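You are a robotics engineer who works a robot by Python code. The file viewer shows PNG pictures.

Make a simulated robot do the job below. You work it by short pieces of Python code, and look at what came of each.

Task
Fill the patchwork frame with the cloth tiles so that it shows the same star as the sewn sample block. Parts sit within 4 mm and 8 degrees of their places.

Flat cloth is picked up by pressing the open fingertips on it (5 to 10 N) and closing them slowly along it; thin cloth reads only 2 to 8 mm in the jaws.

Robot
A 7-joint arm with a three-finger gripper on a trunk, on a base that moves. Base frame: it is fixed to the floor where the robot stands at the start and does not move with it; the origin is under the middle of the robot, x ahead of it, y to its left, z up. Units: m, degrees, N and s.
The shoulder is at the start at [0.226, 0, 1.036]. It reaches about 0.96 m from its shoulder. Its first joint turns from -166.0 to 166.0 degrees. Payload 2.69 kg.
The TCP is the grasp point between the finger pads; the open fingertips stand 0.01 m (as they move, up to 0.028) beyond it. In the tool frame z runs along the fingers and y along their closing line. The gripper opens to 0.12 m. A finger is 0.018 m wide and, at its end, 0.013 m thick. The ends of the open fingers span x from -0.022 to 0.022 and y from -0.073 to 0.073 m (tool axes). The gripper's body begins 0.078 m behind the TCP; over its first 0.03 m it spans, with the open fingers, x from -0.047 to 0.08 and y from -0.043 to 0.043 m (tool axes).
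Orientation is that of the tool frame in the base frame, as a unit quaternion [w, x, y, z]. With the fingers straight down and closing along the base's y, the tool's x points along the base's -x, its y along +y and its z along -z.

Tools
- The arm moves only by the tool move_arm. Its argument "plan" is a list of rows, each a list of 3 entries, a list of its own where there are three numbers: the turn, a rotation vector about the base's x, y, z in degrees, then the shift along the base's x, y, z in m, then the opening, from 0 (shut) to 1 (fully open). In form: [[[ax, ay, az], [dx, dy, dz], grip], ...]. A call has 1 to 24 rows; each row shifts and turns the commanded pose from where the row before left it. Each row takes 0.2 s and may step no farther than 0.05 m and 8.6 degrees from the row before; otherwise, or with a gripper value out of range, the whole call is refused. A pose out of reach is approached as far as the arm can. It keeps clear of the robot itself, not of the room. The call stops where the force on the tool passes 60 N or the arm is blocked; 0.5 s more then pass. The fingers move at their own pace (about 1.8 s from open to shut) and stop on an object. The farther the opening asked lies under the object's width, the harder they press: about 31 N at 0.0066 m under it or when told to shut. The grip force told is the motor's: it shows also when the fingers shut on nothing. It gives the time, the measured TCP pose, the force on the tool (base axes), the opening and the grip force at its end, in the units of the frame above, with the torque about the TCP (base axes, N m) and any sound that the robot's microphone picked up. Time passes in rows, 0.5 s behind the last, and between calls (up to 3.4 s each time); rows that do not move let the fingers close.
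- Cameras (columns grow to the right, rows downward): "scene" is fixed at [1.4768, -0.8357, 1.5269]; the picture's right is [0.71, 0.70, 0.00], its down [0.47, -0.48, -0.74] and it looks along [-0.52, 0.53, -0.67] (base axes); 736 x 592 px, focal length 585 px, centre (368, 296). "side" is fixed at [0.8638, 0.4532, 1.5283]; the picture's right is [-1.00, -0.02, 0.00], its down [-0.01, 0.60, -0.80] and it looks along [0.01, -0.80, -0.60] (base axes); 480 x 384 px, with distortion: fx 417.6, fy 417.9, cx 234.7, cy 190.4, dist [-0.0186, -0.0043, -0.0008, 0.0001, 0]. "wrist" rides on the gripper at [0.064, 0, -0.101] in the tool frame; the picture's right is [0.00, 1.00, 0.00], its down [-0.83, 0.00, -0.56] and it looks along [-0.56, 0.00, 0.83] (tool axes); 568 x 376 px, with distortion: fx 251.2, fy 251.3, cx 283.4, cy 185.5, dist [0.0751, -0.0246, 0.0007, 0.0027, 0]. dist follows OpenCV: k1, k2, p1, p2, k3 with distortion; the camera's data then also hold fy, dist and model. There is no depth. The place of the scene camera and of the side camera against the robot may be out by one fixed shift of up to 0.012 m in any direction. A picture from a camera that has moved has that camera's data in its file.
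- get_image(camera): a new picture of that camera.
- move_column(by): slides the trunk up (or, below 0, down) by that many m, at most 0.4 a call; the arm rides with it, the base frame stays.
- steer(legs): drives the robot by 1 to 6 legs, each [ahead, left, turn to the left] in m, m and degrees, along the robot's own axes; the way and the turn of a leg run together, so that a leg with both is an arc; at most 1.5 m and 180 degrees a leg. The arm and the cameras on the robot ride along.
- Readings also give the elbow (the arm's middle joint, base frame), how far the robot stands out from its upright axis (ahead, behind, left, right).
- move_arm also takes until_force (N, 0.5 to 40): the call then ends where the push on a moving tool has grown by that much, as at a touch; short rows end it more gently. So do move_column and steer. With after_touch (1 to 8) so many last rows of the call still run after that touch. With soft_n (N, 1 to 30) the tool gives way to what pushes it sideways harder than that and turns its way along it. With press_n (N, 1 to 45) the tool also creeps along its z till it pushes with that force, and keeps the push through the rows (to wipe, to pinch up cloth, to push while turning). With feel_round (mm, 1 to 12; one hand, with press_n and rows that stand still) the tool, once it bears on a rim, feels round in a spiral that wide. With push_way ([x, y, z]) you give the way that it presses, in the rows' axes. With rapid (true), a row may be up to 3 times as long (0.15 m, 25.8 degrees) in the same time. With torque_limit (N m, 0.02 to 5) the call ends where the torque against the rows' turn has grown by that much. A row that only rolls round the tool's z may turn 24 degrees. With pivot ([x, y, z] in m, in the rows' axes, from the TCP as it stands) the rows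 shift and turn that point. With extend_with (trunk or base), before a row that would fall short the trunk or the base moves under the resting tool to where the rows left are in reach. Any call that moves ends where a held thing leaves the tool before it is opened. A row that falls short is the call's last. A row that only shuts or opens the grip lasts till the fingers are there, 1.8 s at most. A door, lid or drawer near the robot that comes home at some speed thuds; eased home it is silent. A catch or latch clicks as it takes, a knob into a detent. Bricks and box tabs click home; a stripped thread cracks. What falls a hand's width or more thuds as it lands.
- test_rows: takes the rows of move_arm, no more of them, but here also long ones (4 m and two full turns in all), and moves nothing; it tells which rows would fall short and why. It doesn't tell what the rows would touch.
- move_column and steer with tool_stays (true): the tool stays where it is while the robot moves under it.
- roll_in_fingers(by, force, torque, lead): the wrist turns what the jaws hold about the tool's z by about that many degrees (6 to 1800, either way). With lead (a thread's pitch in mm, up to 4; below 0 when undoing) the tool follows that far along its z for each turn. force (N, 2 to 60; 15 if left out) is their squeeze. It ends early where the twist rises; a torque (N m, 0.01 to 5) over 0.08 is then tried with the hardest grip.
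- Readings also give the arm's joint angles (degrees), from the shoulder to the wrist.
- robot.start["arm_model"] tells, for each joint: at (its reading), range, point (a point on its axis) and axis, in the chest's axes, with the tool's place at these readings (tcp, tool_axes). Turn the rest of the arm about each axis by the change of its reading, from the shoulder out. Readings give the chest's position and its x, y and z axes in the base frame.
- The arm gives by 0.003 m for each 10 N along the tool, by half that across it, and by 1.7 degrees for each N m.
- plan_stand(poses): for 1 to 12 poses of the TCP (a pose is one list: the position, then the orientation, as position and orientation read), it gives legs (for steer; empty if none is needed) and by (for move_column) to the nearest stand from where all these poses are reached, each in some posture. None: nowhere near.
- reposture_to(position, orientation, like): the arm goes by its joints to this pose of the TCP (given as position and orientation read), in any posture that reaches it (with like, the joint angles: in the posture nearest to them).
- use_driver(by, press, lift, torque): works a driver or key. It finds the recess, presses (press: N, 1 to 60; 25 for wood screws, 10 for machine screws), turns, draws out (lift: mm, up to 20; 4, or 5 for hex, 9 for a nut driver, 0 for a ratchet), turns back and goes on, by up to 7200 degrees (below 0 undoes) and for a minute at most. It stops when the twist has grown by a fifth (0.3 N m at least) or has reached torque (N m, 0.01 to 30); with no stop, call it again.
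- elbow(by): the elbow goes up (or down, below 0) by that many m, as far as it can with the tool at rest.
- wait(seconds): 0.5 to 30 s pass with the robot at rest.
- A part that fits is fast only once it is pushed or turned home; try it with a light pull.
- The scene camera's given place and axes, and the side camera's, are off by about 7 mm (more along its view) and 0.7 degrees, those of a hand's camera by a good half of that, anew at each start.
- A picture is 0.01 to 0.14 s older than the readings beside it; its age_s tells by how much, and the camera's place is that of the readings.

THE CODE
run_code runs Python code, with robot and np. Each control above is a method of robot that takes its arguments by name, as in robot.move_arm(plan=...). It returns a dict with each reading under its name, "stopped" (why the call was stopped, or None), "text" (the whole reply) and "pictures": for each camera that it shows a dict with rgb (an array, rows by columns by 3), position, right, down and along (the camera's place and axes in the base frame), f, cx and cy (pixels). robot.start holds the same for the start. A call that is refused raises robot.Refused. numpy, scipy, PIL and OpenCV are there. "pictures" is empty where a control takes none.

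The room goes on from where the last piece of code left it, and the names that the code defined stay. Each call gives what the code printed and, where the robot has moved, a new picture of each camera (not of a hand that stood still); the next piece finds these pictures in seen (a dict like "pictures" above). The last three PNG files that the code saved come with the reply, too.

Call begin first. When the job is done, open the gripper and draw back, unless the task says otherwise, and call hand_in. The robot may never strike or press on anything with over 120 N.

Request:
begin()

```text
The code runs in /workdir/runs/start0.
time_s: 0.0
position: [0.6382, 0.125, 1.07]
orientation: [0.0, -0.001, 1.0, 0.0]
force: [0.8, -0.1, -0.1]
wrist_torque: [0.02, -0.03, -0.01]
width: 0.12
finger_force: 0.1
joint angles: [-70.7, 106.6, 62.0, 102.0, 66.2, 112.4, 139.7]
elbow: [0.3671, 0.3092, 1.153]
trunk travel left (down, up): [-0.613, 0.0]
robot x, y, heading: [-0.0016, -0.0008, 0.0]
stands out: [0.69, 0.306, 0.38, 0.306]
chest position: [0.1253, -0.0002, 1.0369]
chest axes: [[1.0, 0.0, 0.0], [0.0, 1.0, 0.0], [0.0, 0.0, 1.0]]
at 0 s; pictures: scene, wrist, side
```

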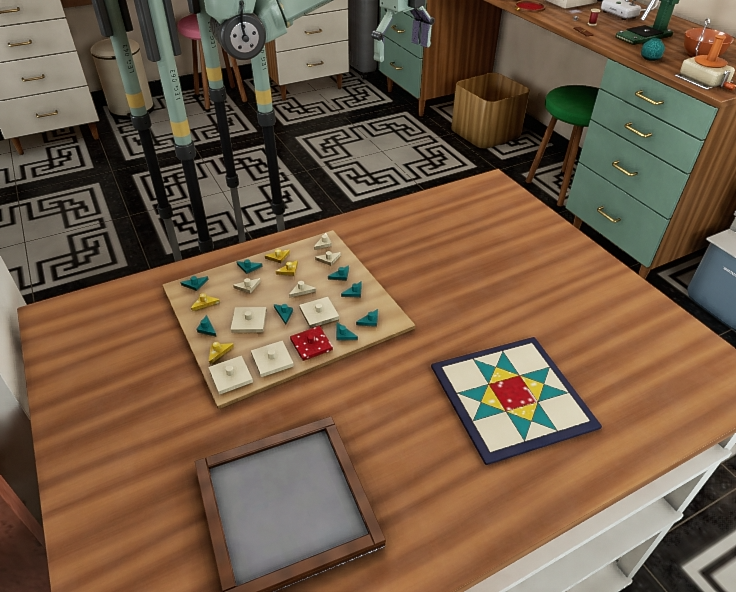

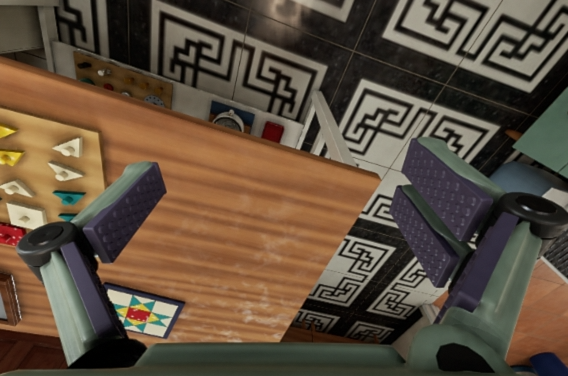

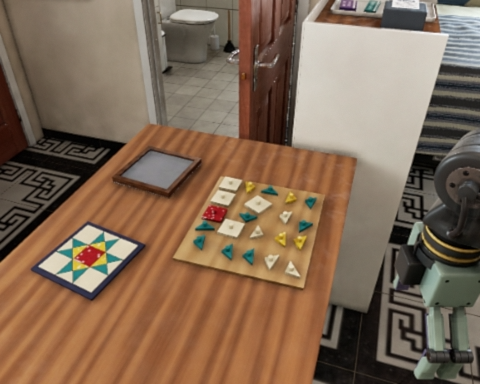

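```python
import numpy as np, cv2
from PIL import Image
S=robot.start
print({k:v for k,v in S.items() if k not in ('pictures','text')})
for k,p in S['pictures'].items():
    print(k,{a:b for a,b in p.items() if a!='rgb'})
def crop(p,box,s,name):
    im=Image.fromarray(p['rgb']).crop(box); im=im.resize((im.width*s,im.height*s),Image.BICUBIC); im.save(name)
crop(S['pictures']['scene'],(150,220,430,420),4,'a.png')
crop(S['pictures']['scene'],(420,320,620,480),5,'b.png')
crop(S['pictures']['side'],(20,130,340,310),4,'c.png')
```

```text
{'stopped': None, 'time_s': 0.0, 'position': [0.6382, 0.125, 1.07], 'orientation': [0.0, -0.001, 1.0, 0.0], 'force': [0.8, -0.1, -0.1], 'wrist_torque': [0.02, -0.03, -0.01], 'width': 0.12, 'finger_force': 0.1, 'joint angles': [-70.7, 106.6, 62.0, 102.0, 66.2, 112.4, 139.7], 'elbow': [0.3671, 0.3092, 1.153], 'trunk travel left (down, up)': [-0.613, 0.0], 'robot x, y, heading': [-0.0016, -0.0008, 0.0], 'stands out': [0.69, 0.306, 0.38, 0.306], 'chest position': [0.1253, -0.0002, 1.0369], 'chest axes': [[1.0, 0.0, 0.0], [0.0, 1.0, 0.0], [0.0, 0.0, 1.0]], 'arm_model': {'at': [-70.7, 106.58, 61.96, 102.04, 66.2, 112.41, 139.7], 'range': [[-164.0, 164.0], [-66.0, 124.0], [-147.0, 147.0], [2.0, 147.0], [-164.0, 164.0], [-115.0, 115.0], [-172.0, 172.0]], 'point': [[0.1, 0.0, 0.1], [0.1, 0.0, 0.0], [0.1342, 0.0977, 0.0308], [0.2418, 0.3109, 0.1186], [0.3398, 0.2702, 0.1757], [0.5125, 0.1238, 0.269], [0.5125, 0.1238, 0.199]], 'axis': [[0.0, 0.0, -1.0], [0.9438, -0.3305, 0.0], [0.3167, 0.9046, 0.2853], [0.5269, 0.0823, -0.8459], [0.7053, -0.5978, 0.3811], [0.6466, 0.7628, -0.0001], [-0.0001, 0.0, -1.0]], 'slides': [False, False, False, False, False, False, False], 'tcp': [0.5125, 0.1238, 0.0336], 'tool_axes': [[-1.0, -0.0002, 0.0001], [-0.0002, 1.0, 0.0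], [-0.0001, 0.0, -1.0]]}}
scene {'position': array([ 1.4768, -0.8357,  1.5269]), 'right': array([0.7147, 0.6994, 0.    ]), 'down': array([ 0.4692, -0.4794, -0.7416]), 'along': array([-0.5187,  0.5301, -0.6708]), 'f': 584.9, 'cx': 368.0, 'cy': 296.0, 'age_s': 0.037}
wrist {'position': array([0.5746, 0.1219, 1.1712]), 'right': array([-5.3e-03,  1.0e+00,  3.0e-04]), 'down': array([0.8316, 0.0042, 0.5554]), 'along': array([ 0.5554,  0.0032, -0.8316]), 'f': 251.2, 'cx': 283.4, 'cy': 185.5, 'fy': 251.3, 'dist': array([ 0.0751, -0.0246,  0.0007,  0.0027,  0.    ]), 'model': 'radial', 'age_s': 0.045}
side {'position': array([0.8638, 0.4532, 1.5283]), 'right': array([-0.9998, -0.0173,  0.    ]), 'down': array([-0.0104,  0.6011, -0.7991]), 'along': array([ 0.0139, -0.799 , -0.6011]), 'f': 417.6, 'cx': 234.7, 'cy': 190.4, 'fy': 417.9, 'dist': array([-0.0186, -0.0043, -0.0008,  0.0001,  0.    ]), 'model': 'radial', 'age_s': 0.1}
at 0 s; pictures: a.png, b.png, c.png
```

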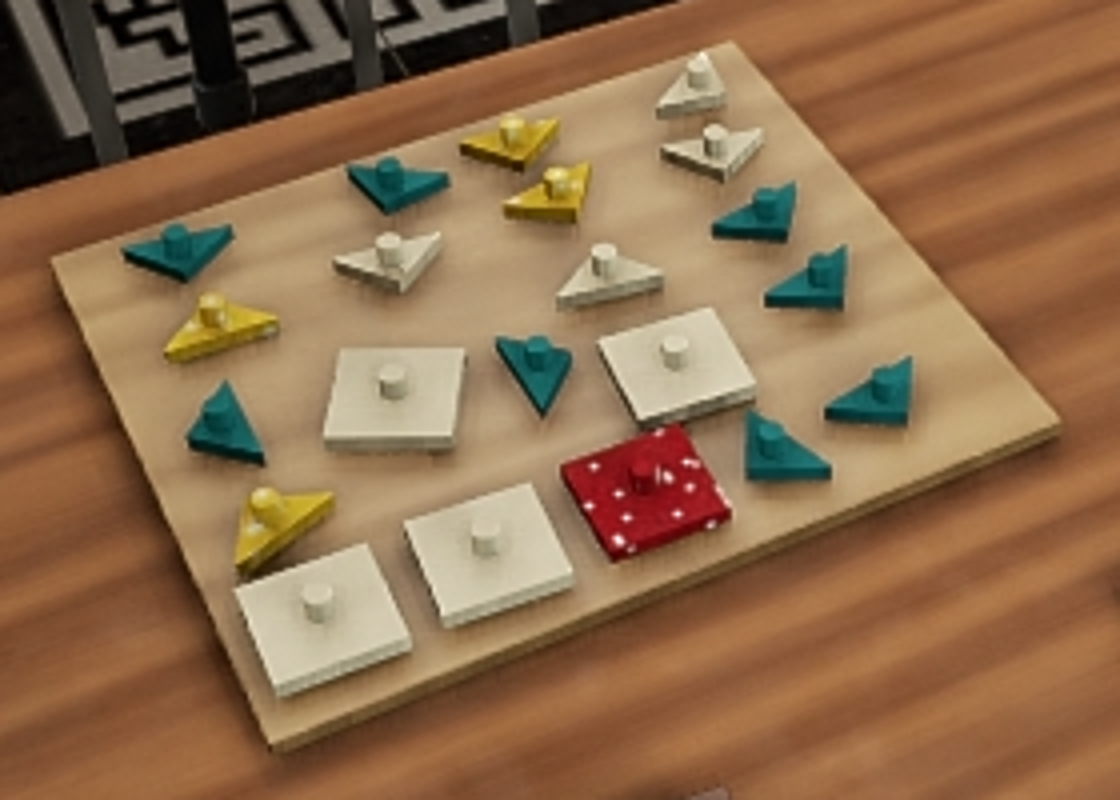

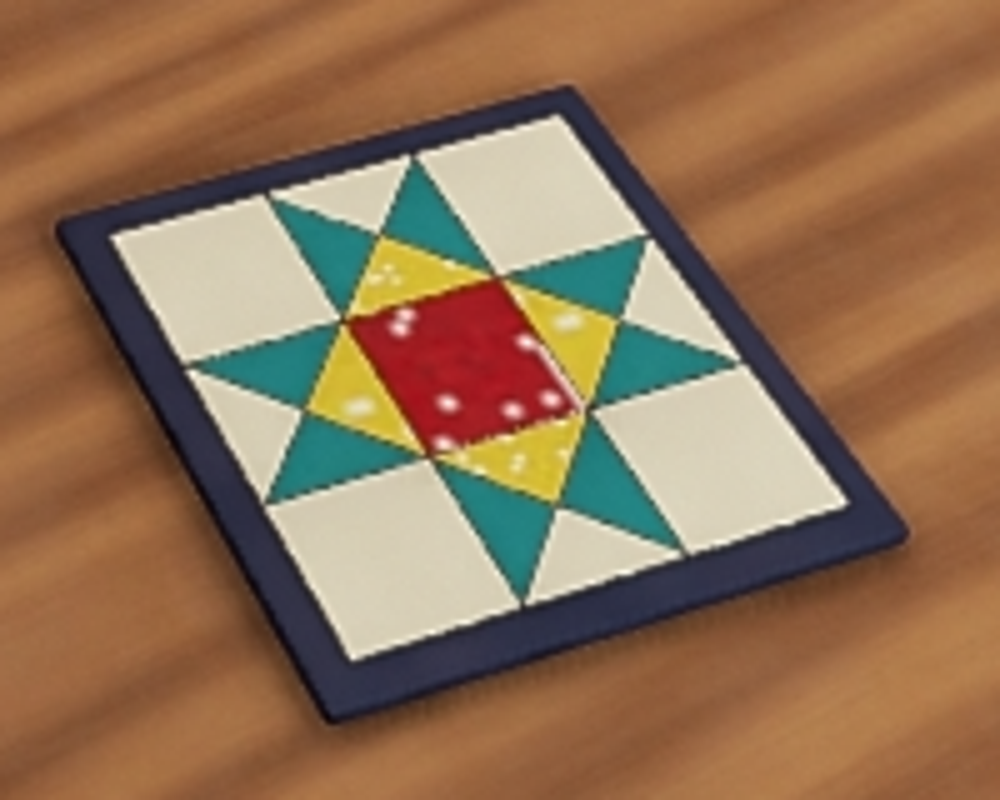

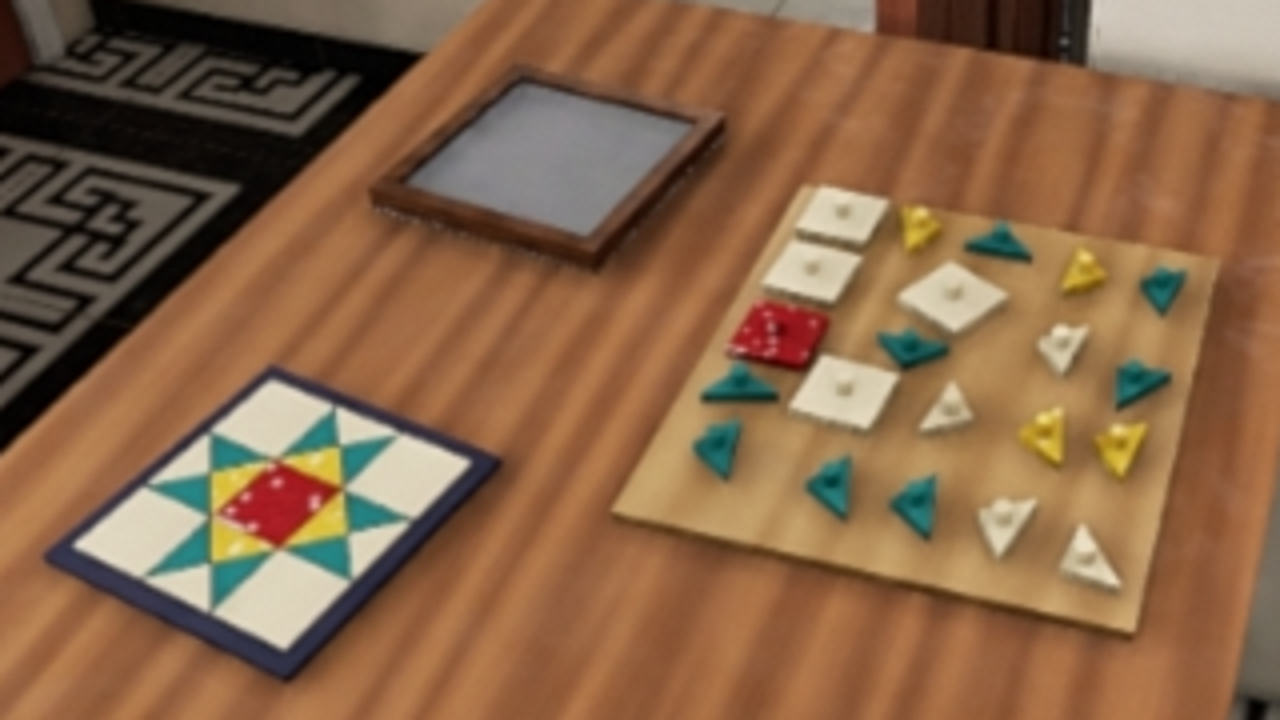

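```python
def Kd(p):
    K=np.array([[p['f'],0,p['cx']],[0,p.get('fy',p['f']),p['cy']],[0,0,1.]]); d=np.array(p.get('dist',np.zeros(5)),float)
    return K,d
def Rc(p): return np.array([p['right'],p['down'],p['along']],float)
def ray(p,uv):
    K,d=Kd(p); uv=np.array(uv,float).reshape(-1,1,2)
    n=cv2.undistortPoints(uv,K,d).reshape(-1,2)
    v=np.c_[n,np.ones(len(n))]@Rc(p)
    return v/np.linalg.norm(v,axis=1,keepdims=True)
def onz(p,uv,z):
    v=ray(p,uv); o=np.array(p['position']); t=(z-o[2])/v[:,2]
    return o+v*t[:,None]
def proj(p,X):
    K,d=Kd(p); X=np.array(X,float).reshape(-1,3)
    c=(X-np.array(p['position']))@Rc(p).T
    return cv2.projectPoints(c,np.zeros(3),np.zeros(3),K,d)[0].reshape(-1,2)
def tri(obs):
    A=np.zeros((3,3));b=np.zeros(3)
    for p,uv in obs:
        v=ray(p,uv)[0];M=np.eye(3)-np.outer(v,v);A+=M;b+=M@np.array(p['position'])
    X=np.linalg.solve(A,b)
    return X,[np.round(proj(p,X)[0]-uv,1) for p,uv in obs]
sc=S['pictures']['scene'];sd=S['pictures']['side']
pairs={'trayA':((163,285),(324.5,194.5)),'trayB':((332.5,230.5),(304,287.5)),'trayC':((415,325),(173.5,258)),'trayD':((218.5,406),(221,176.5)),
'frA':((196,459),(201,159)),'frB':((331,416),(169,192)),'frC':((385,541),(113,178)),
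'sA':((431.5,364),(145,245)),'sB':((534,337),(92,299)),'sC':((601.5,426),(32,268)),'sD':((486,463),(88,222)),
'table1':((18,307),(357,158))}
for k,(a,b) in pairs.items():
    X,e=tri([(sc,a),(sd,b)]);print(k,X.round(4),e)
```

```text
trayA [ 0.6182 -0.5088  0.7969] [array([1.8, 1.4]), array([ 1. , -1.1])]
trayB [ 0.7175 -0.1638  0.7972] [array([1.2, 0.7]), array([ 1. , -0.8])]
trayC [ 1.0231 -0.2516  0.7924] [array([0.5, 0.2]), array([ 0.3, -0.2])]
trayD [ 0.9227 -0.5983  0.7916] [array([1.1, 0.6]), array([ 0.5, -0.4])]
frA [ 0.9887 -0.6776  0.8049] [array([2.3, 1.3]), array([ 0.9, -0.7])]
frB [ 1.0679 -0.4962  0.8062] [array([0.4, 0.2]), array([ 0.2, -0.1])]
frC [ 1.2521 -0.5756  0.7964] [array([-0.3, -0.2]), array([-0.1,  0. ])]
sA [ 1.1012 -0.2986  0.7887] [array([0.8, 0.3]), array([ 0.5, -0.2])]
sB [ 1.1876 -0.127   0.7895] [array([-0.3, -0.1]), array([-0.3,  0.1])]
sC [ 1.3602 -0.2155  0.7875] [array([-1.9, -0.3]), array([-1.3,  0.1])]
sD [ 1.2744 -0.3864  0.7847] [array([-0.1, -0.1]), array([-0.1, -0. ])]
table1 [ 0.4753 -0.724   0.7881] [array([2.8, 2.3]), array([ 1.2, -1.5])]
at 0 s; pictures: none, as the robot has not moved
```

```python
print(onz(sc,[(18,307),(498,169),(736,369),(736,436),(470,592),(50,592)],0.786).round(3))
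print(onz(sd,[(357,158),(149,124),(0,262),(313,383)],0.786).round(3))
print('frame inner',onz(sc,[(209,467),(326,429),(372,536),(236,584)],0.80).round(3))
print('legs',onz(sc,[(178,262),(207,252),(243,242),(281,230)],0.0).round(3))
q=[0,0,1,0]
poses=[[x,y,0.81]+q for x,y in [(1.02,-0.665),(1.08,-0.53),(1.21,-0.59),(1.15,-0.73),(0.66,-0.48),(0.74,-0.2),(0.97,-0.28),(0.9,-0.56)]]
try:
    r=robot.plan_stand(poses=poses);print(r['text'])
except Exception as e: print(e)
crop(S['pictures']['scene'],(60,0,460,300),3,'a.png')
crop(S['pictures']['side'],(280,0,480,384),3,'b.png')
crop(S['pictures']['wrist'],(0,0,568,376),2,'c.png')
```

```text
[[ 0.462 -0.725  0.786]
 [ 0.806  0.312  0.786]
 [ 1.467  0.048  0.786]
 [ 1.515 -0.089  0.786]
 [ 1.366 -0.546  0.786]
 [ 1.002 -0.901  0.786]]
[[ 0.48  -0.718  0.786]
 [ 1.21  -0.942  0.786]
 [ 1.444 -0.235  0.786]
 [ 0.727  0.053  0.786]]
frame inner [[ 1.005 -0.672  0.8  ]
 [ 1.076 -0.515  0.8  ]
 [ 1.237 -0.584  0.8  ]
 [ 1.162 -0.74   0.8  ]]
legs [[-0.416 -0.031  0.   ]
 [-0.387  0.092  0.   ]
 [-0.335  0.241  0.   ]
 [-0.286  0.413  0.   ]]
legs: None
by: None
at 0 s; pictures: scene, wrist, side, a.png, b.png, c.png
```

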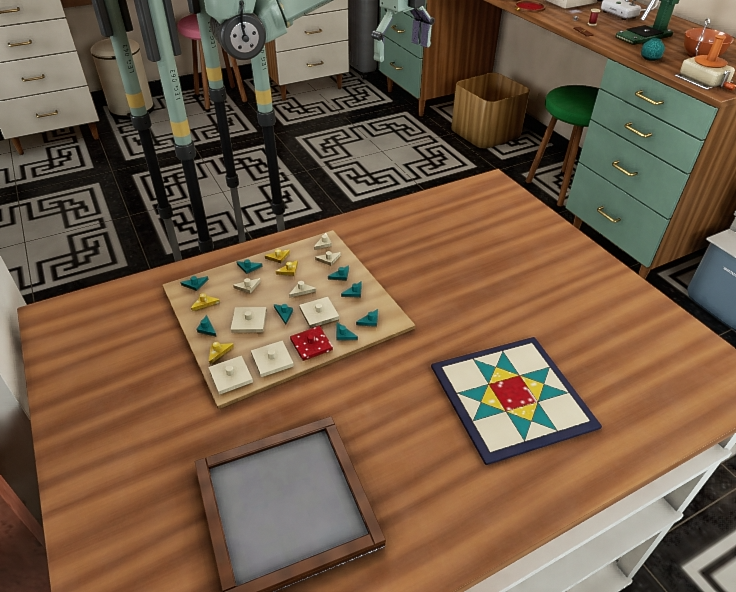

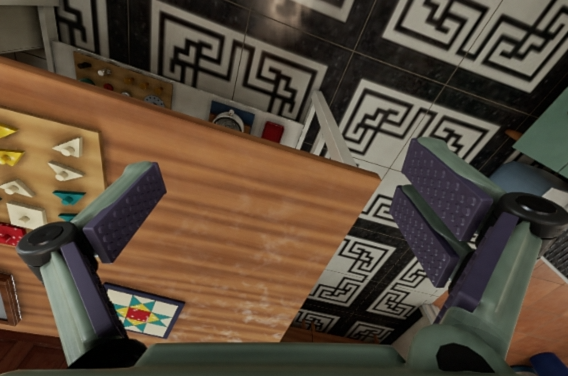

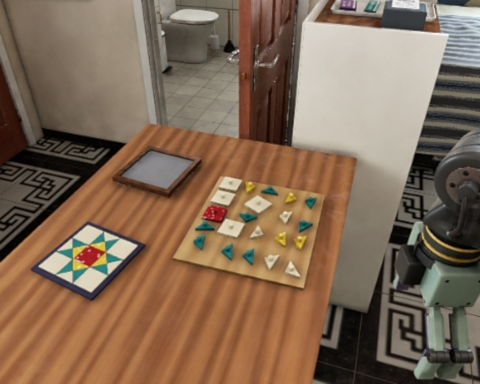

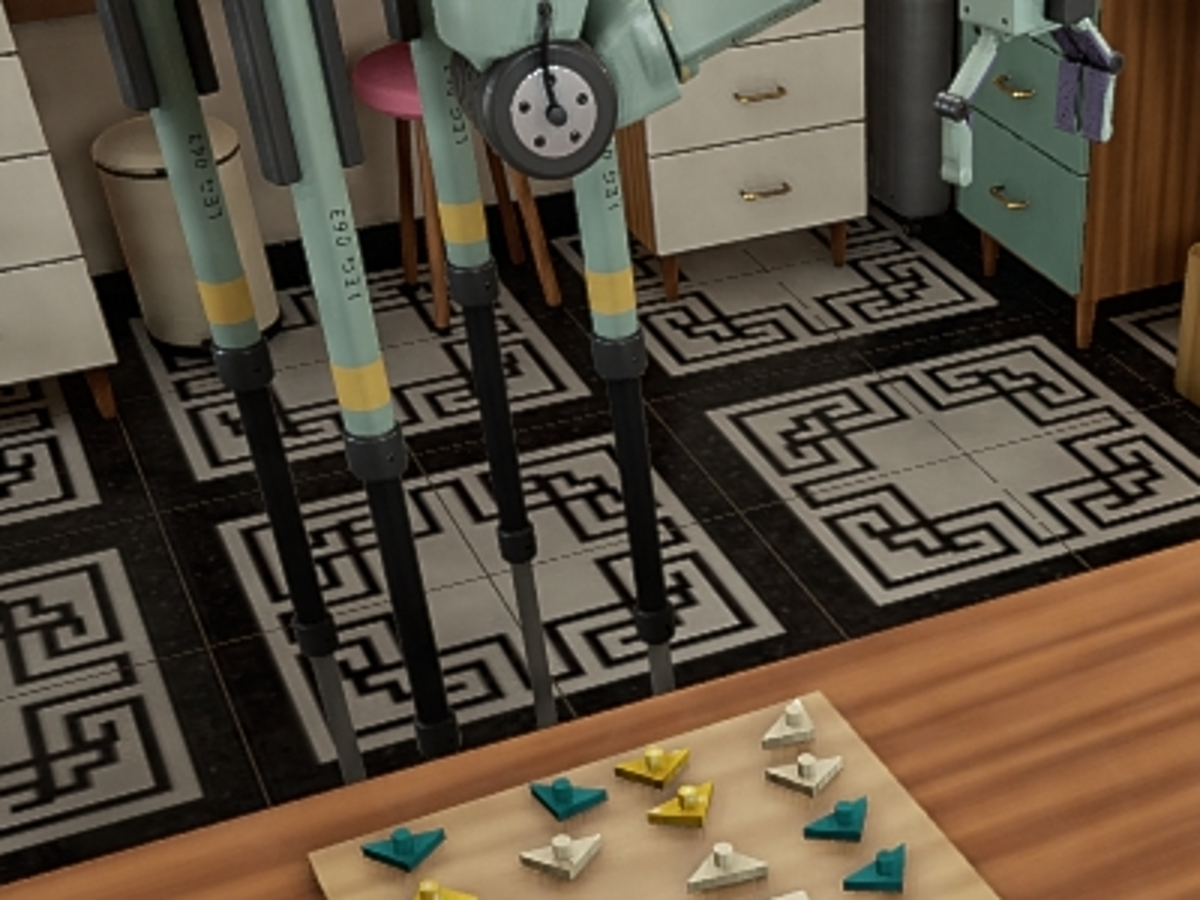

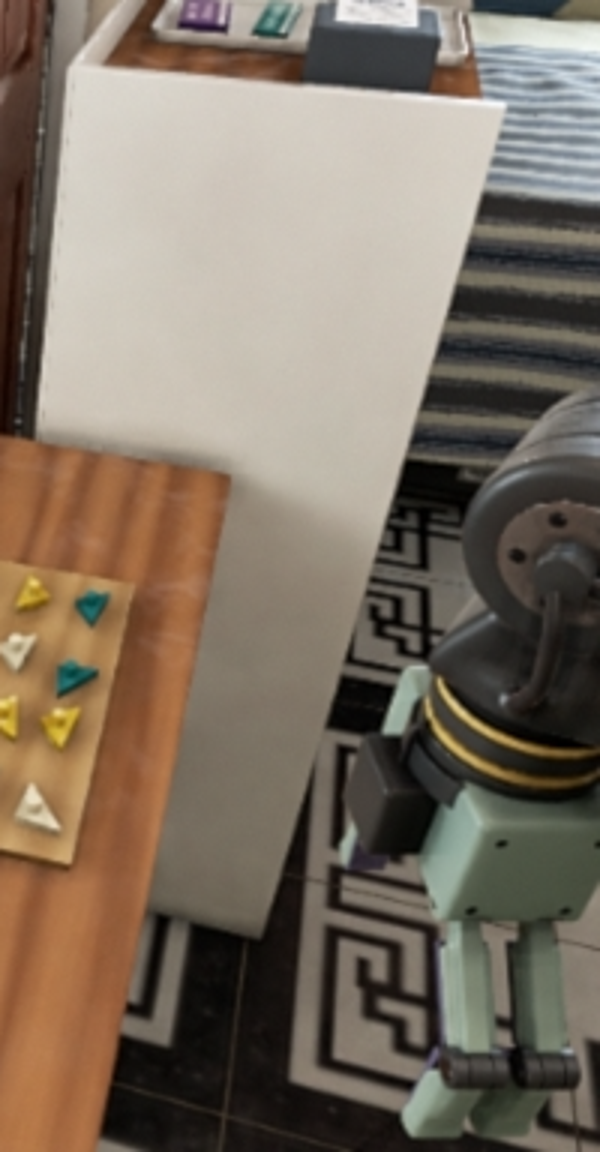

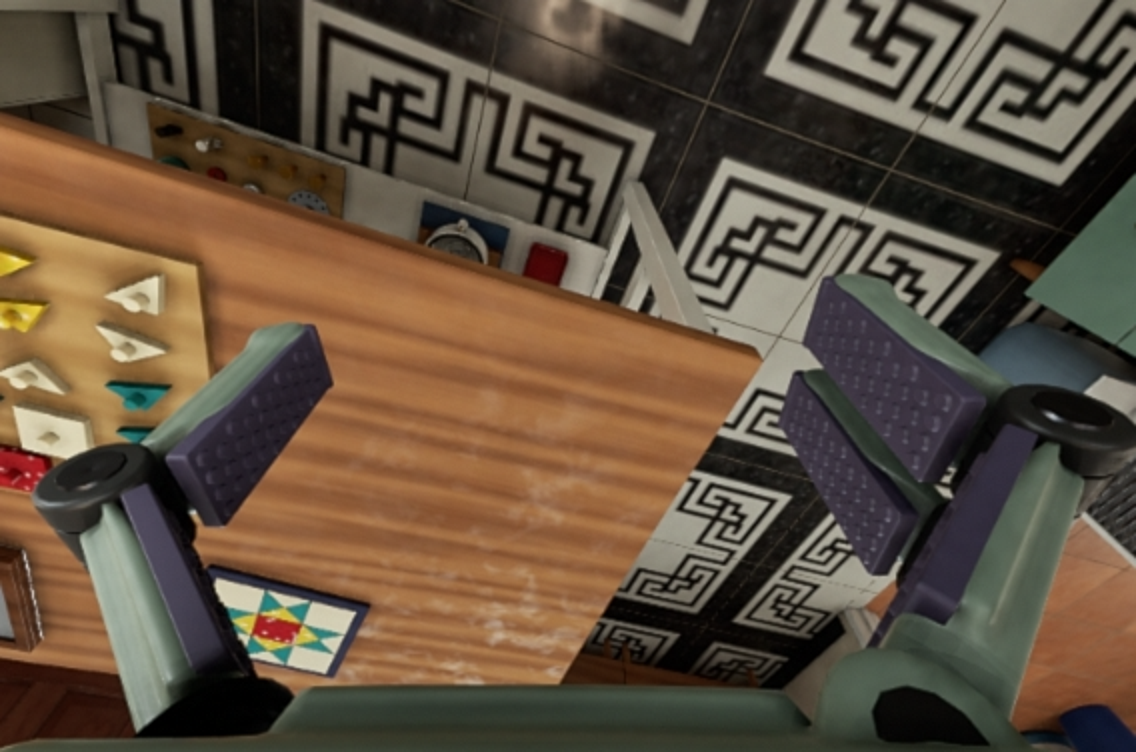

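```python
import time
def ps(pts,z=0.83,q=[0,0,1,0]):
    try:
        r=robot.plan_stand(poses=[[x,y,z]+list(q) for x,y in pts]);return r['text'].replace('\n','; ')
    except Exception as e: return str(e)
fr=[(1.043,-0.661),(1.090,-0.555),(1.197,-0.600),(1.149,-0.707)]
tr=[(0.67,-0.48),(0.735,-0.205),(0.955,-0.29),(0.9,-0.555)]
print('frame',ps(fr))
for f in fr: print(f,ps([f]))
print('tray',ps(tr))
print('frame near+tray',ps(fr[:2]+tr))
print('frame + tray far',ps(fr+tr[2:]))
print('cab',onz(sd,[(367,312),(332,305)],0).round(3), 'door',onz(sd,[(238,135)],0).round(3))
print('wall',onz(sd,[(44,130),(130,145),(0,160)],0).round(3))
w=S['pictures']['wrist']
print('table leg',onz(w,[(320,91),(50,75)],0).round(3))
print('table corner',onz(w,[(380,177),(0,57)],0.786).round(3))
```

```text
frame legs: [[0.45, -0.3, 0.0], [0.0, 0.0, -15.0]]; by: 0.0
(1.043, -0.661) legs: [[0.375, -0.3, 0.0]]; by: 0.0
(1.09, -0.555) legs: [[0.375, -0.3, 0.0]]; by: 0.0
(1.197, -0.6) legs: [[0.45, -0.3, 0.0], [0.0, 0.0, -15.0]]; by: 0.0
(1.149, -0.707) legs: [[0.45, -0.3, 0.0], [0.0, 0.0, -15.0]]; by: 0.0
tray legs: [[0.225, -0.225, 0.0]]; by: 0.0
frame near+tray legs: [[0.375, -0.3, 0.0]]; by: -0.2
frame + tray far legs: [[0.45, -0.3, 0.0], [0.0, 0.0, -15.0]]; by: 0.0
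cab [[ 0.301 -0.698  0.   ]
 [ 0.449 -0.734  0.   ]] door [[ 0.887 -2.259  0.   ]]
wall [[ 2.357 -2.313  0.   ]
 [ 1.654 -2.103  0.   ]
 [ 2.498 -1.892  0.   ]]
table leg [[ 0.851  0.286  0.   ]
 [ 0.805 -0.857  0.   ]]
table corner [[ 0.813  0.295  0.786]
 [ 0.629 -0.254  0.786]]
at 0 s; pictures: scene, wrist, side
```

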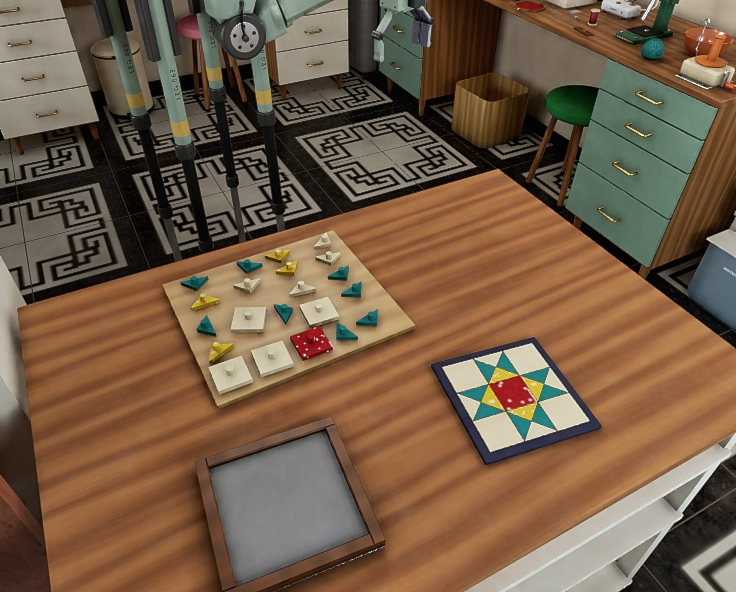

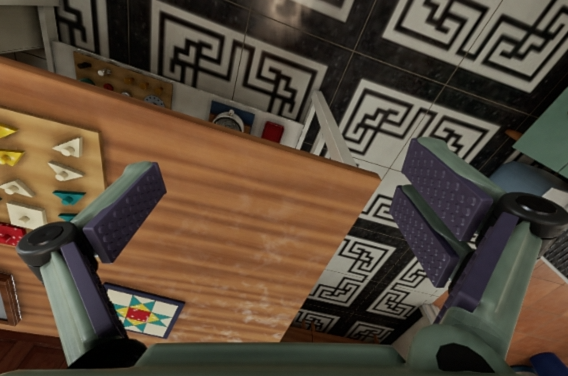

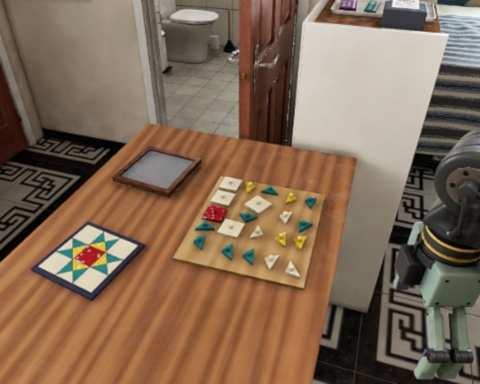

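```python
from scipy.spatial.transform import Rotation as Ro
def q2R(q): return Ro.from_quat([q[1],q[2],q[3],q[0]]).as_matrix()
def R2q(R):
    x,y,z,w=Ro.from_matrix(R).as_quat(); return [float(w),float(x),float(y),float(z)]
R0=np.diag([-1.,1,-1])
def Ry(yaw): return Ro.from_euler('z',yaw,degrees=True).as_matrix()@R0
def yaw_of(R):
    M=R@R0.T; return np.degrees(np.arctan2(M[1,0]-M[0,1],M[0,0]+M[1,1]))
def wrap(a,per=360): return (a+per/2)%per-per/2
class G: pass
g=G(); g.r=robot.start; g.grip=1.0
def upd(r):
    g.r=r
    if r.get('stopped'): print('STOPPED:',r['stopped'])
    return r
def P(): return np.array(g.r['position'],float)
def RR(): return q2R(g.r['orientation'])
def info(r=None):
    r=r or g.r
    R=q2R(r['orientation'])
    print('p',r['position'],'yaw %.1f'%yaw_of(R),'z',R[:,2].round(3),'F',r['force'],'w',r['width'],r['finger_force'],'J',r['joint angles'],'base',r['robot x, y, heading'],'chz',r['chest position'][2])
def rows_for(rv,dp,grip,step=0.03,ang=8.0,nmin=1):
    n=int(max(nmin,np.ceil(np.linalg.norm(dp)/step),np.ceil(np.linalg.norm(rv)/ang)))
    return [[[float(a) for a in np.array(rv)/n],[float(a) for a in np.array(dp)/n],float(grip)] for _ in range(n)]
def run(rows,**kw):
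    for i in range(0,len(rows),24):
        r=upd(robot.move_arm(plan=rows[i:i+24],**kw))
        if r.get('stopped'): break
    return r
def rel(rv=(0,0,0),dp=(0,0,0),grip=None,step=0.03,ang=8.0,**kw):
    if grip is not None: g.grip=grip
    return run(rows_for(rv,dp,g.grip,step,ang),**kw)
def goto(p=None,R=None,grip=None,step=0.03,ang=8.0,**kw):
    dp=np.zeros(3) if p is None else np.array(p,float)-P()
    rv=np.zeros(3) if R is None else Ro.from_matrix(R@RR().T).as_rotvec(degrees=True)
    return rel(rv,dp,grip,step,ang,**kw)
def test(rv,dp):
    return robot.test_rows(plan=[[[float(a) for a in rv],[float(a) for a in dp],g.grip]])['text']
def pic(c='wrist'):
    r=robot.get_image(camera=c); return r['pictures'][c]
print(test((0,0,170),(-0.1,0,0)))
print(test((0,0,-170),(-0.1,0,0)))
```

```text
every row is in reach
would fall short: row 1 (row 1: joint 6, 7 at its end (1 is at the shoulder); short by 0.078 m and 135.0 degrees; another posture of the arm reaches the last pose; with extend_with the robot looks for a place from which the rows are in reach)
at 0 s; pictures: scene, wrist, side
```

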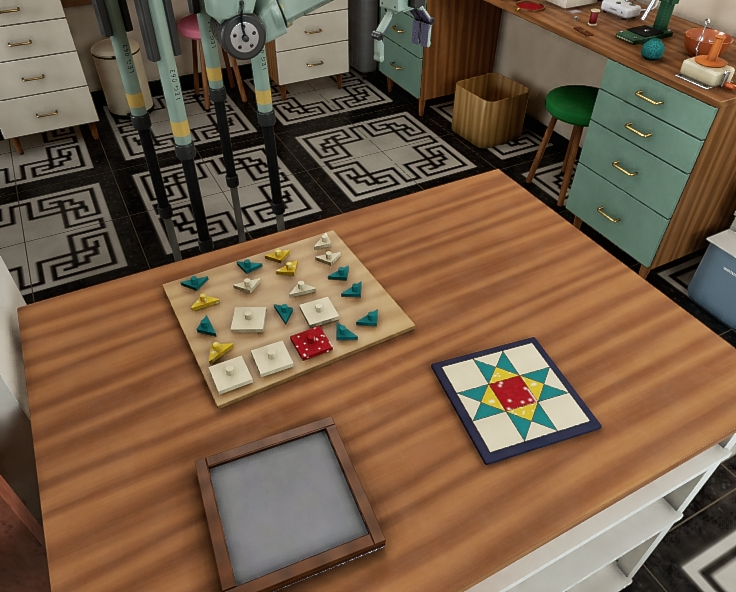

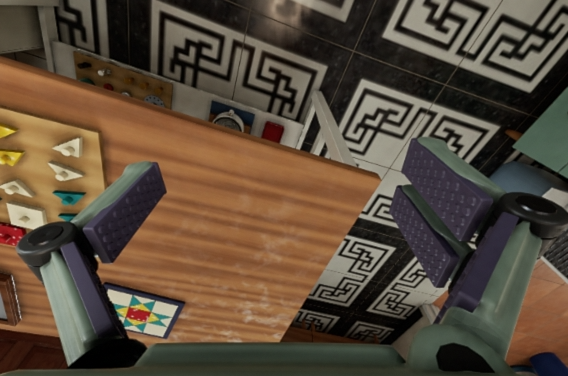

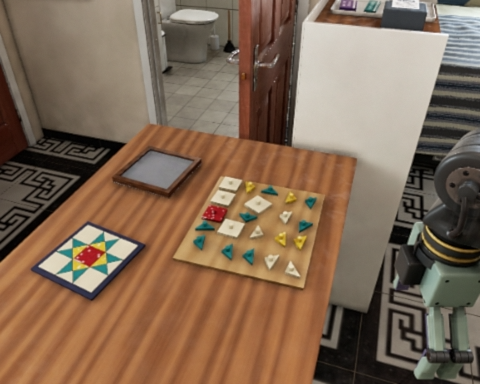

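```python
r=rel((0,0,90),(-0.03,0,0));info()
w90=r['pictures']['wrist'];Image.fromarray(w90['rgb']).resize((1136,752),Image.BICUBIC).save('a.png')
r=rel((0,0,90),(0,0,0));info()
w180=r['pictures']['wrist'];Image.fromarray(w180['rgb']).resize((1136,752),Image.BICUBIC).save('b.png')
```

```text
p [0.6085, 0.1231, 1.0706] yaw 89.8 z [ 0.001  0.001 -1.   ] F [-0.8, 0.5, 0.3] w 0.12 0.0 J [-79.6, 115.3, 65.3, 107.2, 57.9, 103.7, 52.9] base [-0.0016, -0.0008, 0.0] chz 1.0366
Traceback (most recent call last):
  File "code6", line 3, in <module>
    w90=r['pictures']['wrist'];Image.fromarray(w90['rgb']).resize((1136,752),Image.BICUBIC).save('a.png')
        ~~~~~~~~~~~~~^^^^^^^^^
KeyError: 'wrist'
at 3 s; pictures: scene, wrist, side
```

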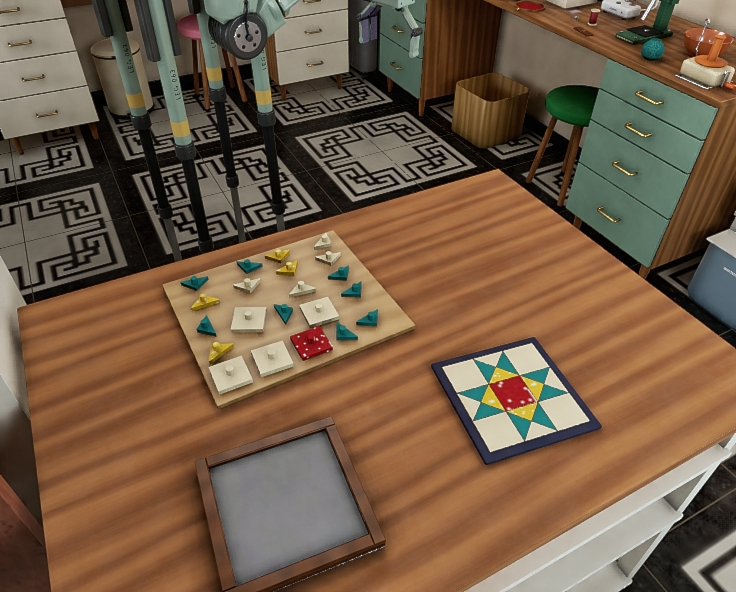

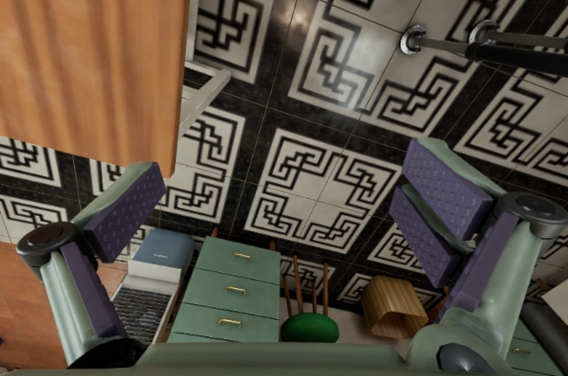

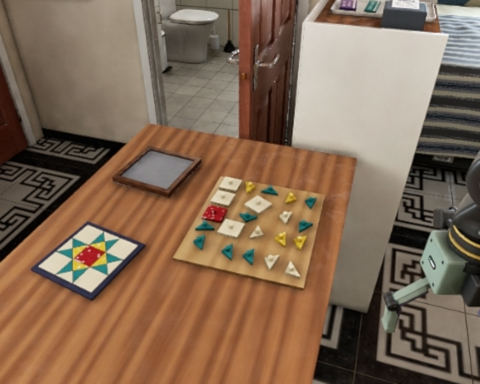

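```python
w90=seen['wrist']
r=rel((0,0,90),(0,0,0));info()
w180=pic();Image.fromarray(w180['rgb']).resize((1136,752),Image.BICUBIC).save('b.png')
print(r['text'])
```

```text
p [0.6084, 0.1253, 1.0706] yaw -179.9 z [-0.     0.002 -1.   ] F [-0.1, -0.2, 0.1] w 0.12 0.1 J [-79.6, 115.0, 65.3, 107.2, 58.0, 103.8, -37.3] base [-0.0016, -0.0008, 0.0] chz 1.0372
time_s: 5.7
position: [0.6084, 0.1253, 1.0706]
orientation: [-0.001, 1.0, 0.001, 0.0]
force: [-0.1, -0.2, 0.1]
wrist_torque: [0.03, -0.02, 0.01]
width: 0.12
finger_force: 0.1
joint angles: [-79.6, 115.0, 65.3, 107.2, 58.0, 103.8, -37.3]
elbow: [0.313, 0.3091, 1.2027]
joints allow a turn about the tool's z of: [210.0, 0.0]
trunk travel left (down, up): [-0.613, 0.0]
robot x, y, heading: [-0.0016, -0.0008, 0.0]
stands out: [0.696, 0.306, 0.385, 0.306]
chest position: [0.1254, -0.0002, 1.0372]
chest axes: [[1.0, 0.0, -0.0001], [0.0, 1.0, -0.0001], [0.0001, 0.0001, 1.0]]
at 6 s; pictures: scene, wrist, side, b.png
```

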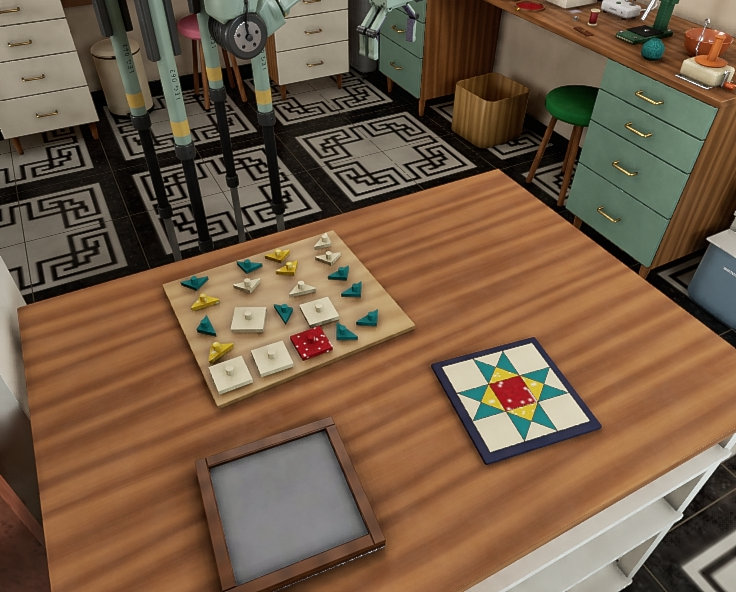

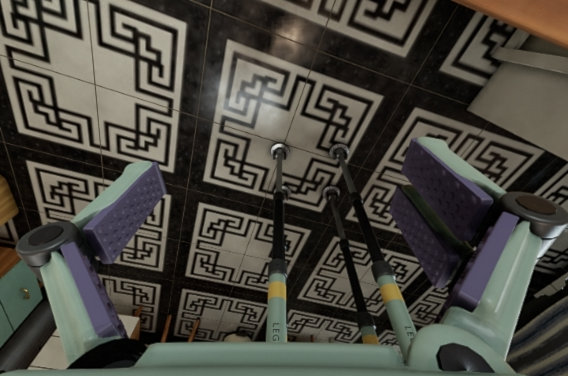

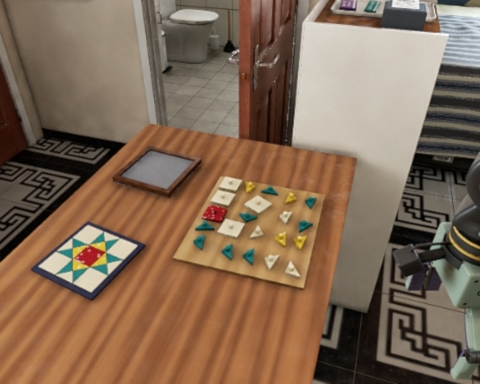

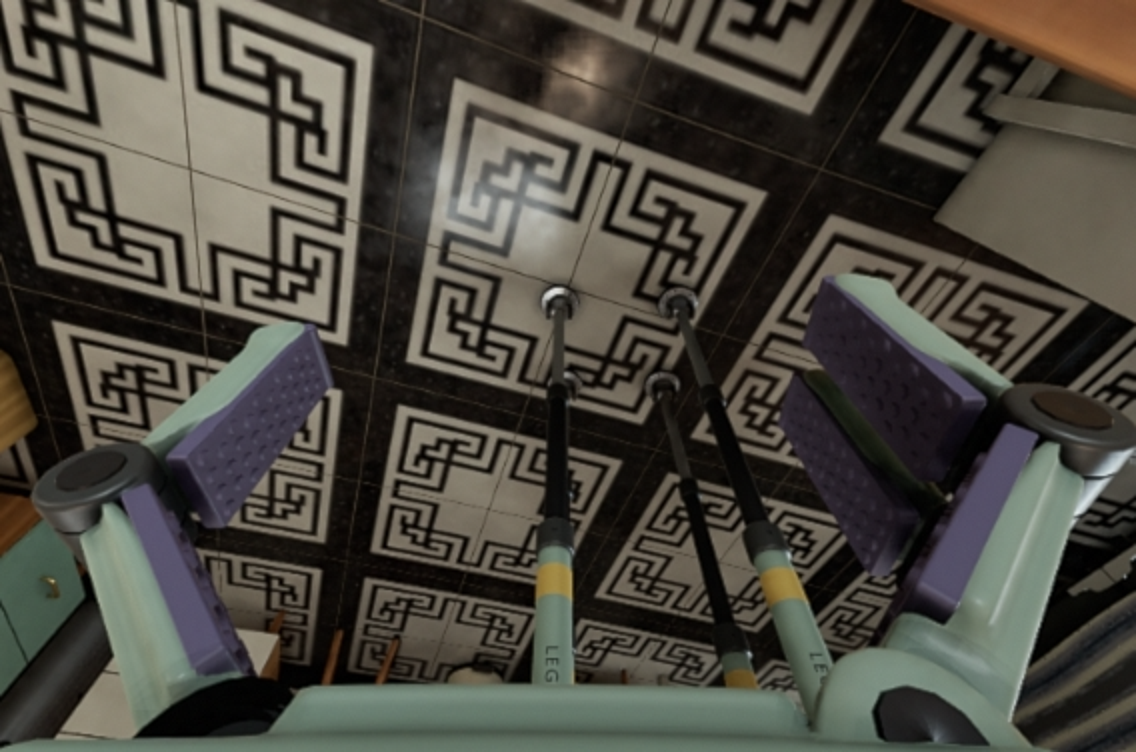

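```python
print('feet',onz(w180,[(280,151),(339,152),(331,192),(281,191)],0.02).round(3))
print('foot size',onz(w180,[(270,150),(290,150)],0.02).round(3))
print('cab',onz(w180,[(467,110),(500,65)],0).round(3),'leg',onz(w180,[(495,53)],0).round(3))
print('edge',onz(w180,[(452,0),(568,47)],0.786).round(3))
print('edge90',onz(w90,[(189,0),(175,175)],0.786).round(3))
print('leg90',onz(w90,[(230,74)],0).round(3))
for (a,b,n) in [((280,288),(214,75),'yellow FL'),((390,292),(180,129),'yellow FR')]:
    pass
print(tri([(w180,(276,289)),(sc,(264,97))]),tri([(w180,(390,292)),(sc,(180,129))]))
Image.fromarray(w90['rgb']).resize((1136,752),Image.BICUBIC).save('a.png')
```

```text
feet [[ 0.109  0.141  0.02 ]
 [ 0.105 -0.156  0.02 ]
 [-0.142 -0.144  0.02 ]
 [-0.139  0.135  0.02 ]]
foot size [[0.114 0.192 0.02 ]
 [0.115 0.091 0.02 ]]
cab [[ 0.305 -0.703  0.   ]
 [ 0.487 -0.755  0.   ]] leg [[ 0.531 -0.714  0.   ]]
edge [[ 0.683 -0.074  0.786]
 [ 0.633 -0.239  0.786]]
edge90 [[0.724 0.049 0.786]
 [0.802 0.297 0.786]]
leg90 [[0.838 0.274 0.   ]]
(array([0.10679992, 0.13811489, 0.80312891]), [array([0.7, 4.8]), array([2.2, 3.3])]) (array([ 0.0992281 , -0.14155145,  0.79913835]), [array([1.3, 4.5]), array([2.2, 3.4])])
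at 6 s; pictures: a.png
```

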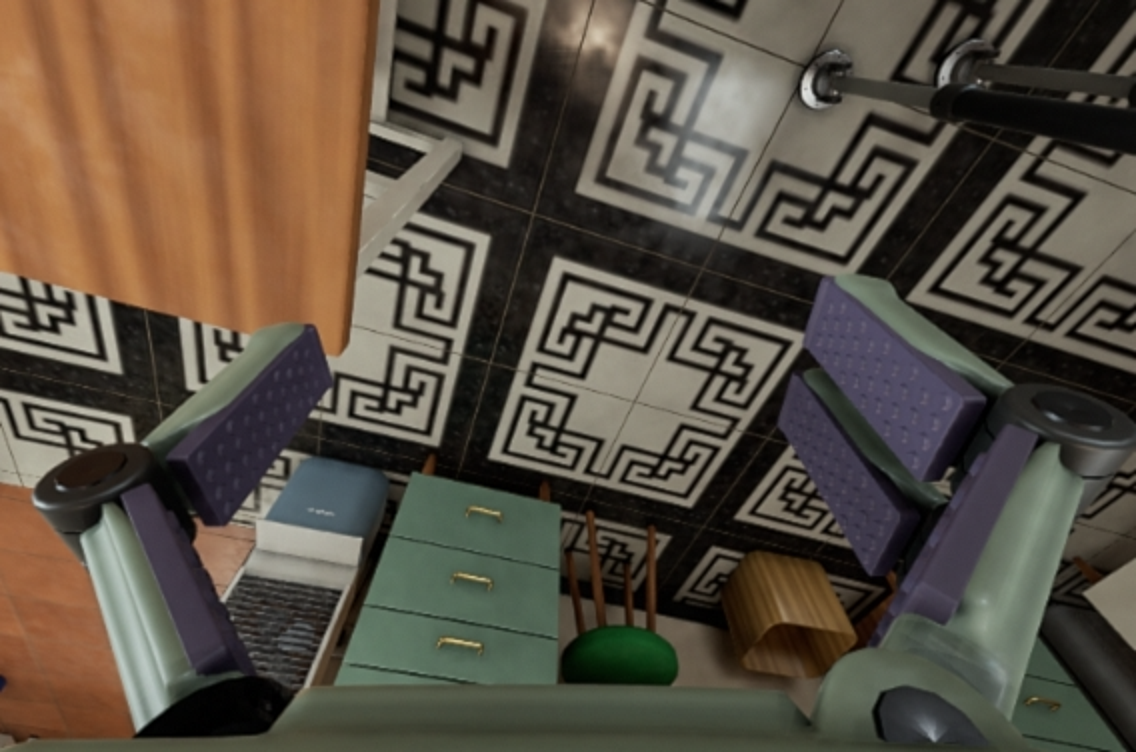

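```python
TA=np.array([0.47,-0.722]);HD=-17.8
tn=np.array([np.cos(np.radians(HD)),np.sin(np.radians(HD))]);ta=np.array([-tn[1],tn[0]])
def T2B(n,a): return TA+n*tn+a*ta
def B2T(p): d=np.array(p)[...,:2]-TA; return np.stack([d@tn,d@ta],-1)
def drive(n,a,**kw):
    x,y,h=g.r['robot x, y, heading']; d=T2B(n,a)-np.array([x,y])
    c,s=np.cos(np.radians(h)),np.sin(np.radians(h))
    legs=[[float(c*d[0]+s*d[1]),float(-s*d[0]+c*d[1]),0.0]]
    if abs(HD-h)>1.0: legs.append([0.,0.,float(HD-h)])
    r=upd(robot.steer(legs=legs,**kw)); return r
rel((0,0,-150),(0,0,0));info()
r=drive(-0.42,0.42);print(r['text']);print(B2T(r['robot x, y, heading'][:2]))
```

```text
p [0.608, 0.1248, 1.0705] yaw 30.1 z [-0.002 -0.001 -1.   ] F [0.3, -0.2, 0.3] w 0.12 0.0 J [-77.4, 110.6, 62.7, 107.5, 60.7, 107.7, 110.1] base [-0.0016, -0.0008, 0.0] chz 1.0378
time_s: 13.0
position: [0.8161, -0.2588, 1.0697]
orientation: [0.0, -0.11, 0.994, 0.0]
force: [0.4, 0.4, 0.3]
wrist_torque: [-0.01, 0.05, 0.0]
width: 0.12
finger_force: 0.1
joint angles: [-77.4, 110.6, 62.6, 107.4, 60.7, 107.8, 110.1]
elbow: [0.6066, 0.0051, 1.1779]
trunk travel left (down, up): [-0.614, -0.001]
robot x, y, heading: [0.1981, -0.1926, -17.6]
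stands out: [0.659, 0.306, 0.39, 0.306]
chest position: [0.3187, -0.2321, 1.037]
chest axes: [[0.9533, -0.302, 0.0002], [0.302, 0.9533, -0.0002], [-0.0002, 0.0002, 1.0]]
[-0.42071908  0.42093875]
at 13 s; pictures: scene, wrist, side
```

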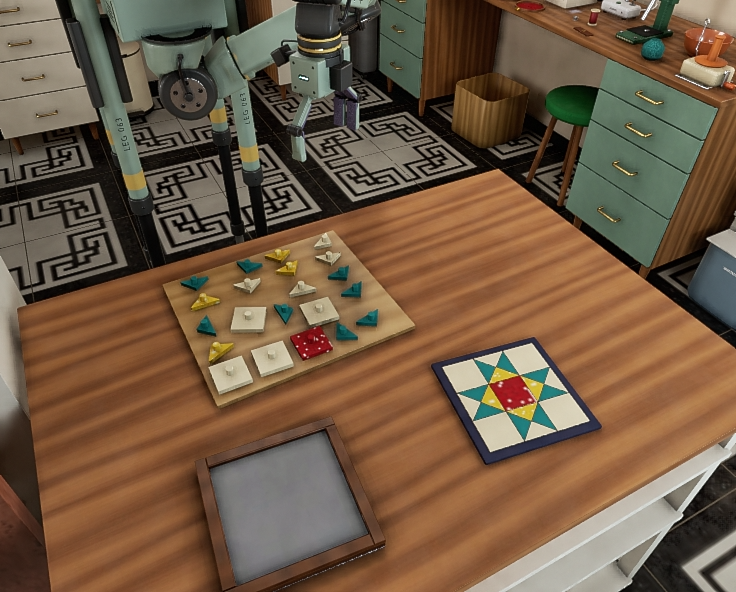

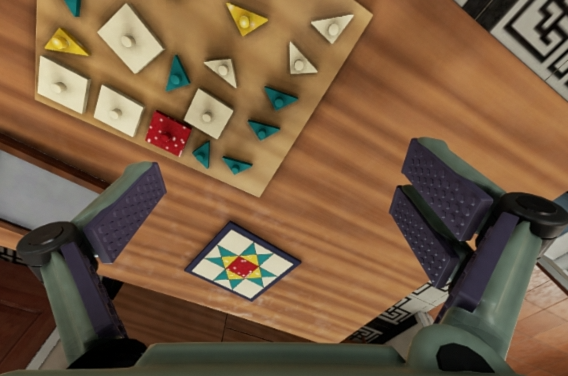

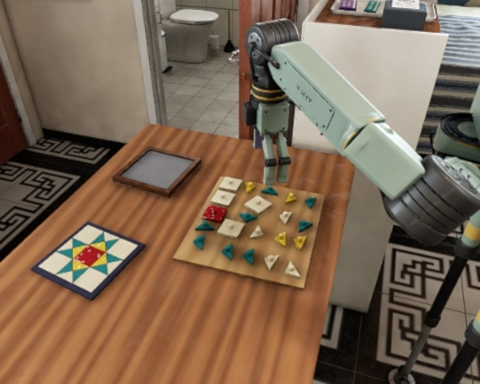

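```python
import pickle
def snap():
    r=robot.get_image(camera='wrist'); p=dict(r['pictures']['wrist'])
    if 'position' in r: g.r={**g.r,**{k:v for k,v in r.items() if k!='pictures'}}
    p['tcp']=P(); p['Rt']=RR(); p['width']=g.r['width']; p['base']=g.r['robot x, y, heading']; p['J']=g.r['joint angles']
    return p
def big(p,name,s=2): Image.fromarray(p['rgb']).resize((p['rgb'].shape[1]*s,p['rgb'].shape[0]*s),Image.BICUBIC).save(name)
r=robot.get_image(camera='wrist');print([k for k in r])
views=[]
tc=np.array([0.82,-0.38])
def view_at(c,yaw,z,back):
    d=np.array([np.cos(np.radians(yaw)),np.sin(np.radians(yaw))])
    p=np.r_[c-back*d,z]
    rel((0,0,yaw-yaw_now()),p-P())
    robot.wait(seconds=0.5)
    return snap()
def yaw_now():
    # unwrapped yaw from joint 7 bookkeeping
    y=yaw_of(RR()); y=g.yu+wrap(y-g.yu); g.yu=y; return y
g.yu=12.
for yaw in (0,):
    v=view_at(tc,yaw,0.95,0.03);views.append(v);info();yaw_now()
big(views[0],'a.png')
```

```text
['stopped', 'text', 'taken', 'pictures']
p [0.7885, -0.3829, 0.9485] yaw 0.0 z [ 0.002  0.    -1.   ] F [-0.1, -0.5, -0.2] w 0.12 0.1 J [-63.2, 104.9, 74.5, 120.4, 69.4, 95.3, 102.2] base [0.1981, -0.1927, -17.6] chz 1.037
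at 16 s; pictures: scene, wrist, side, a.png
```

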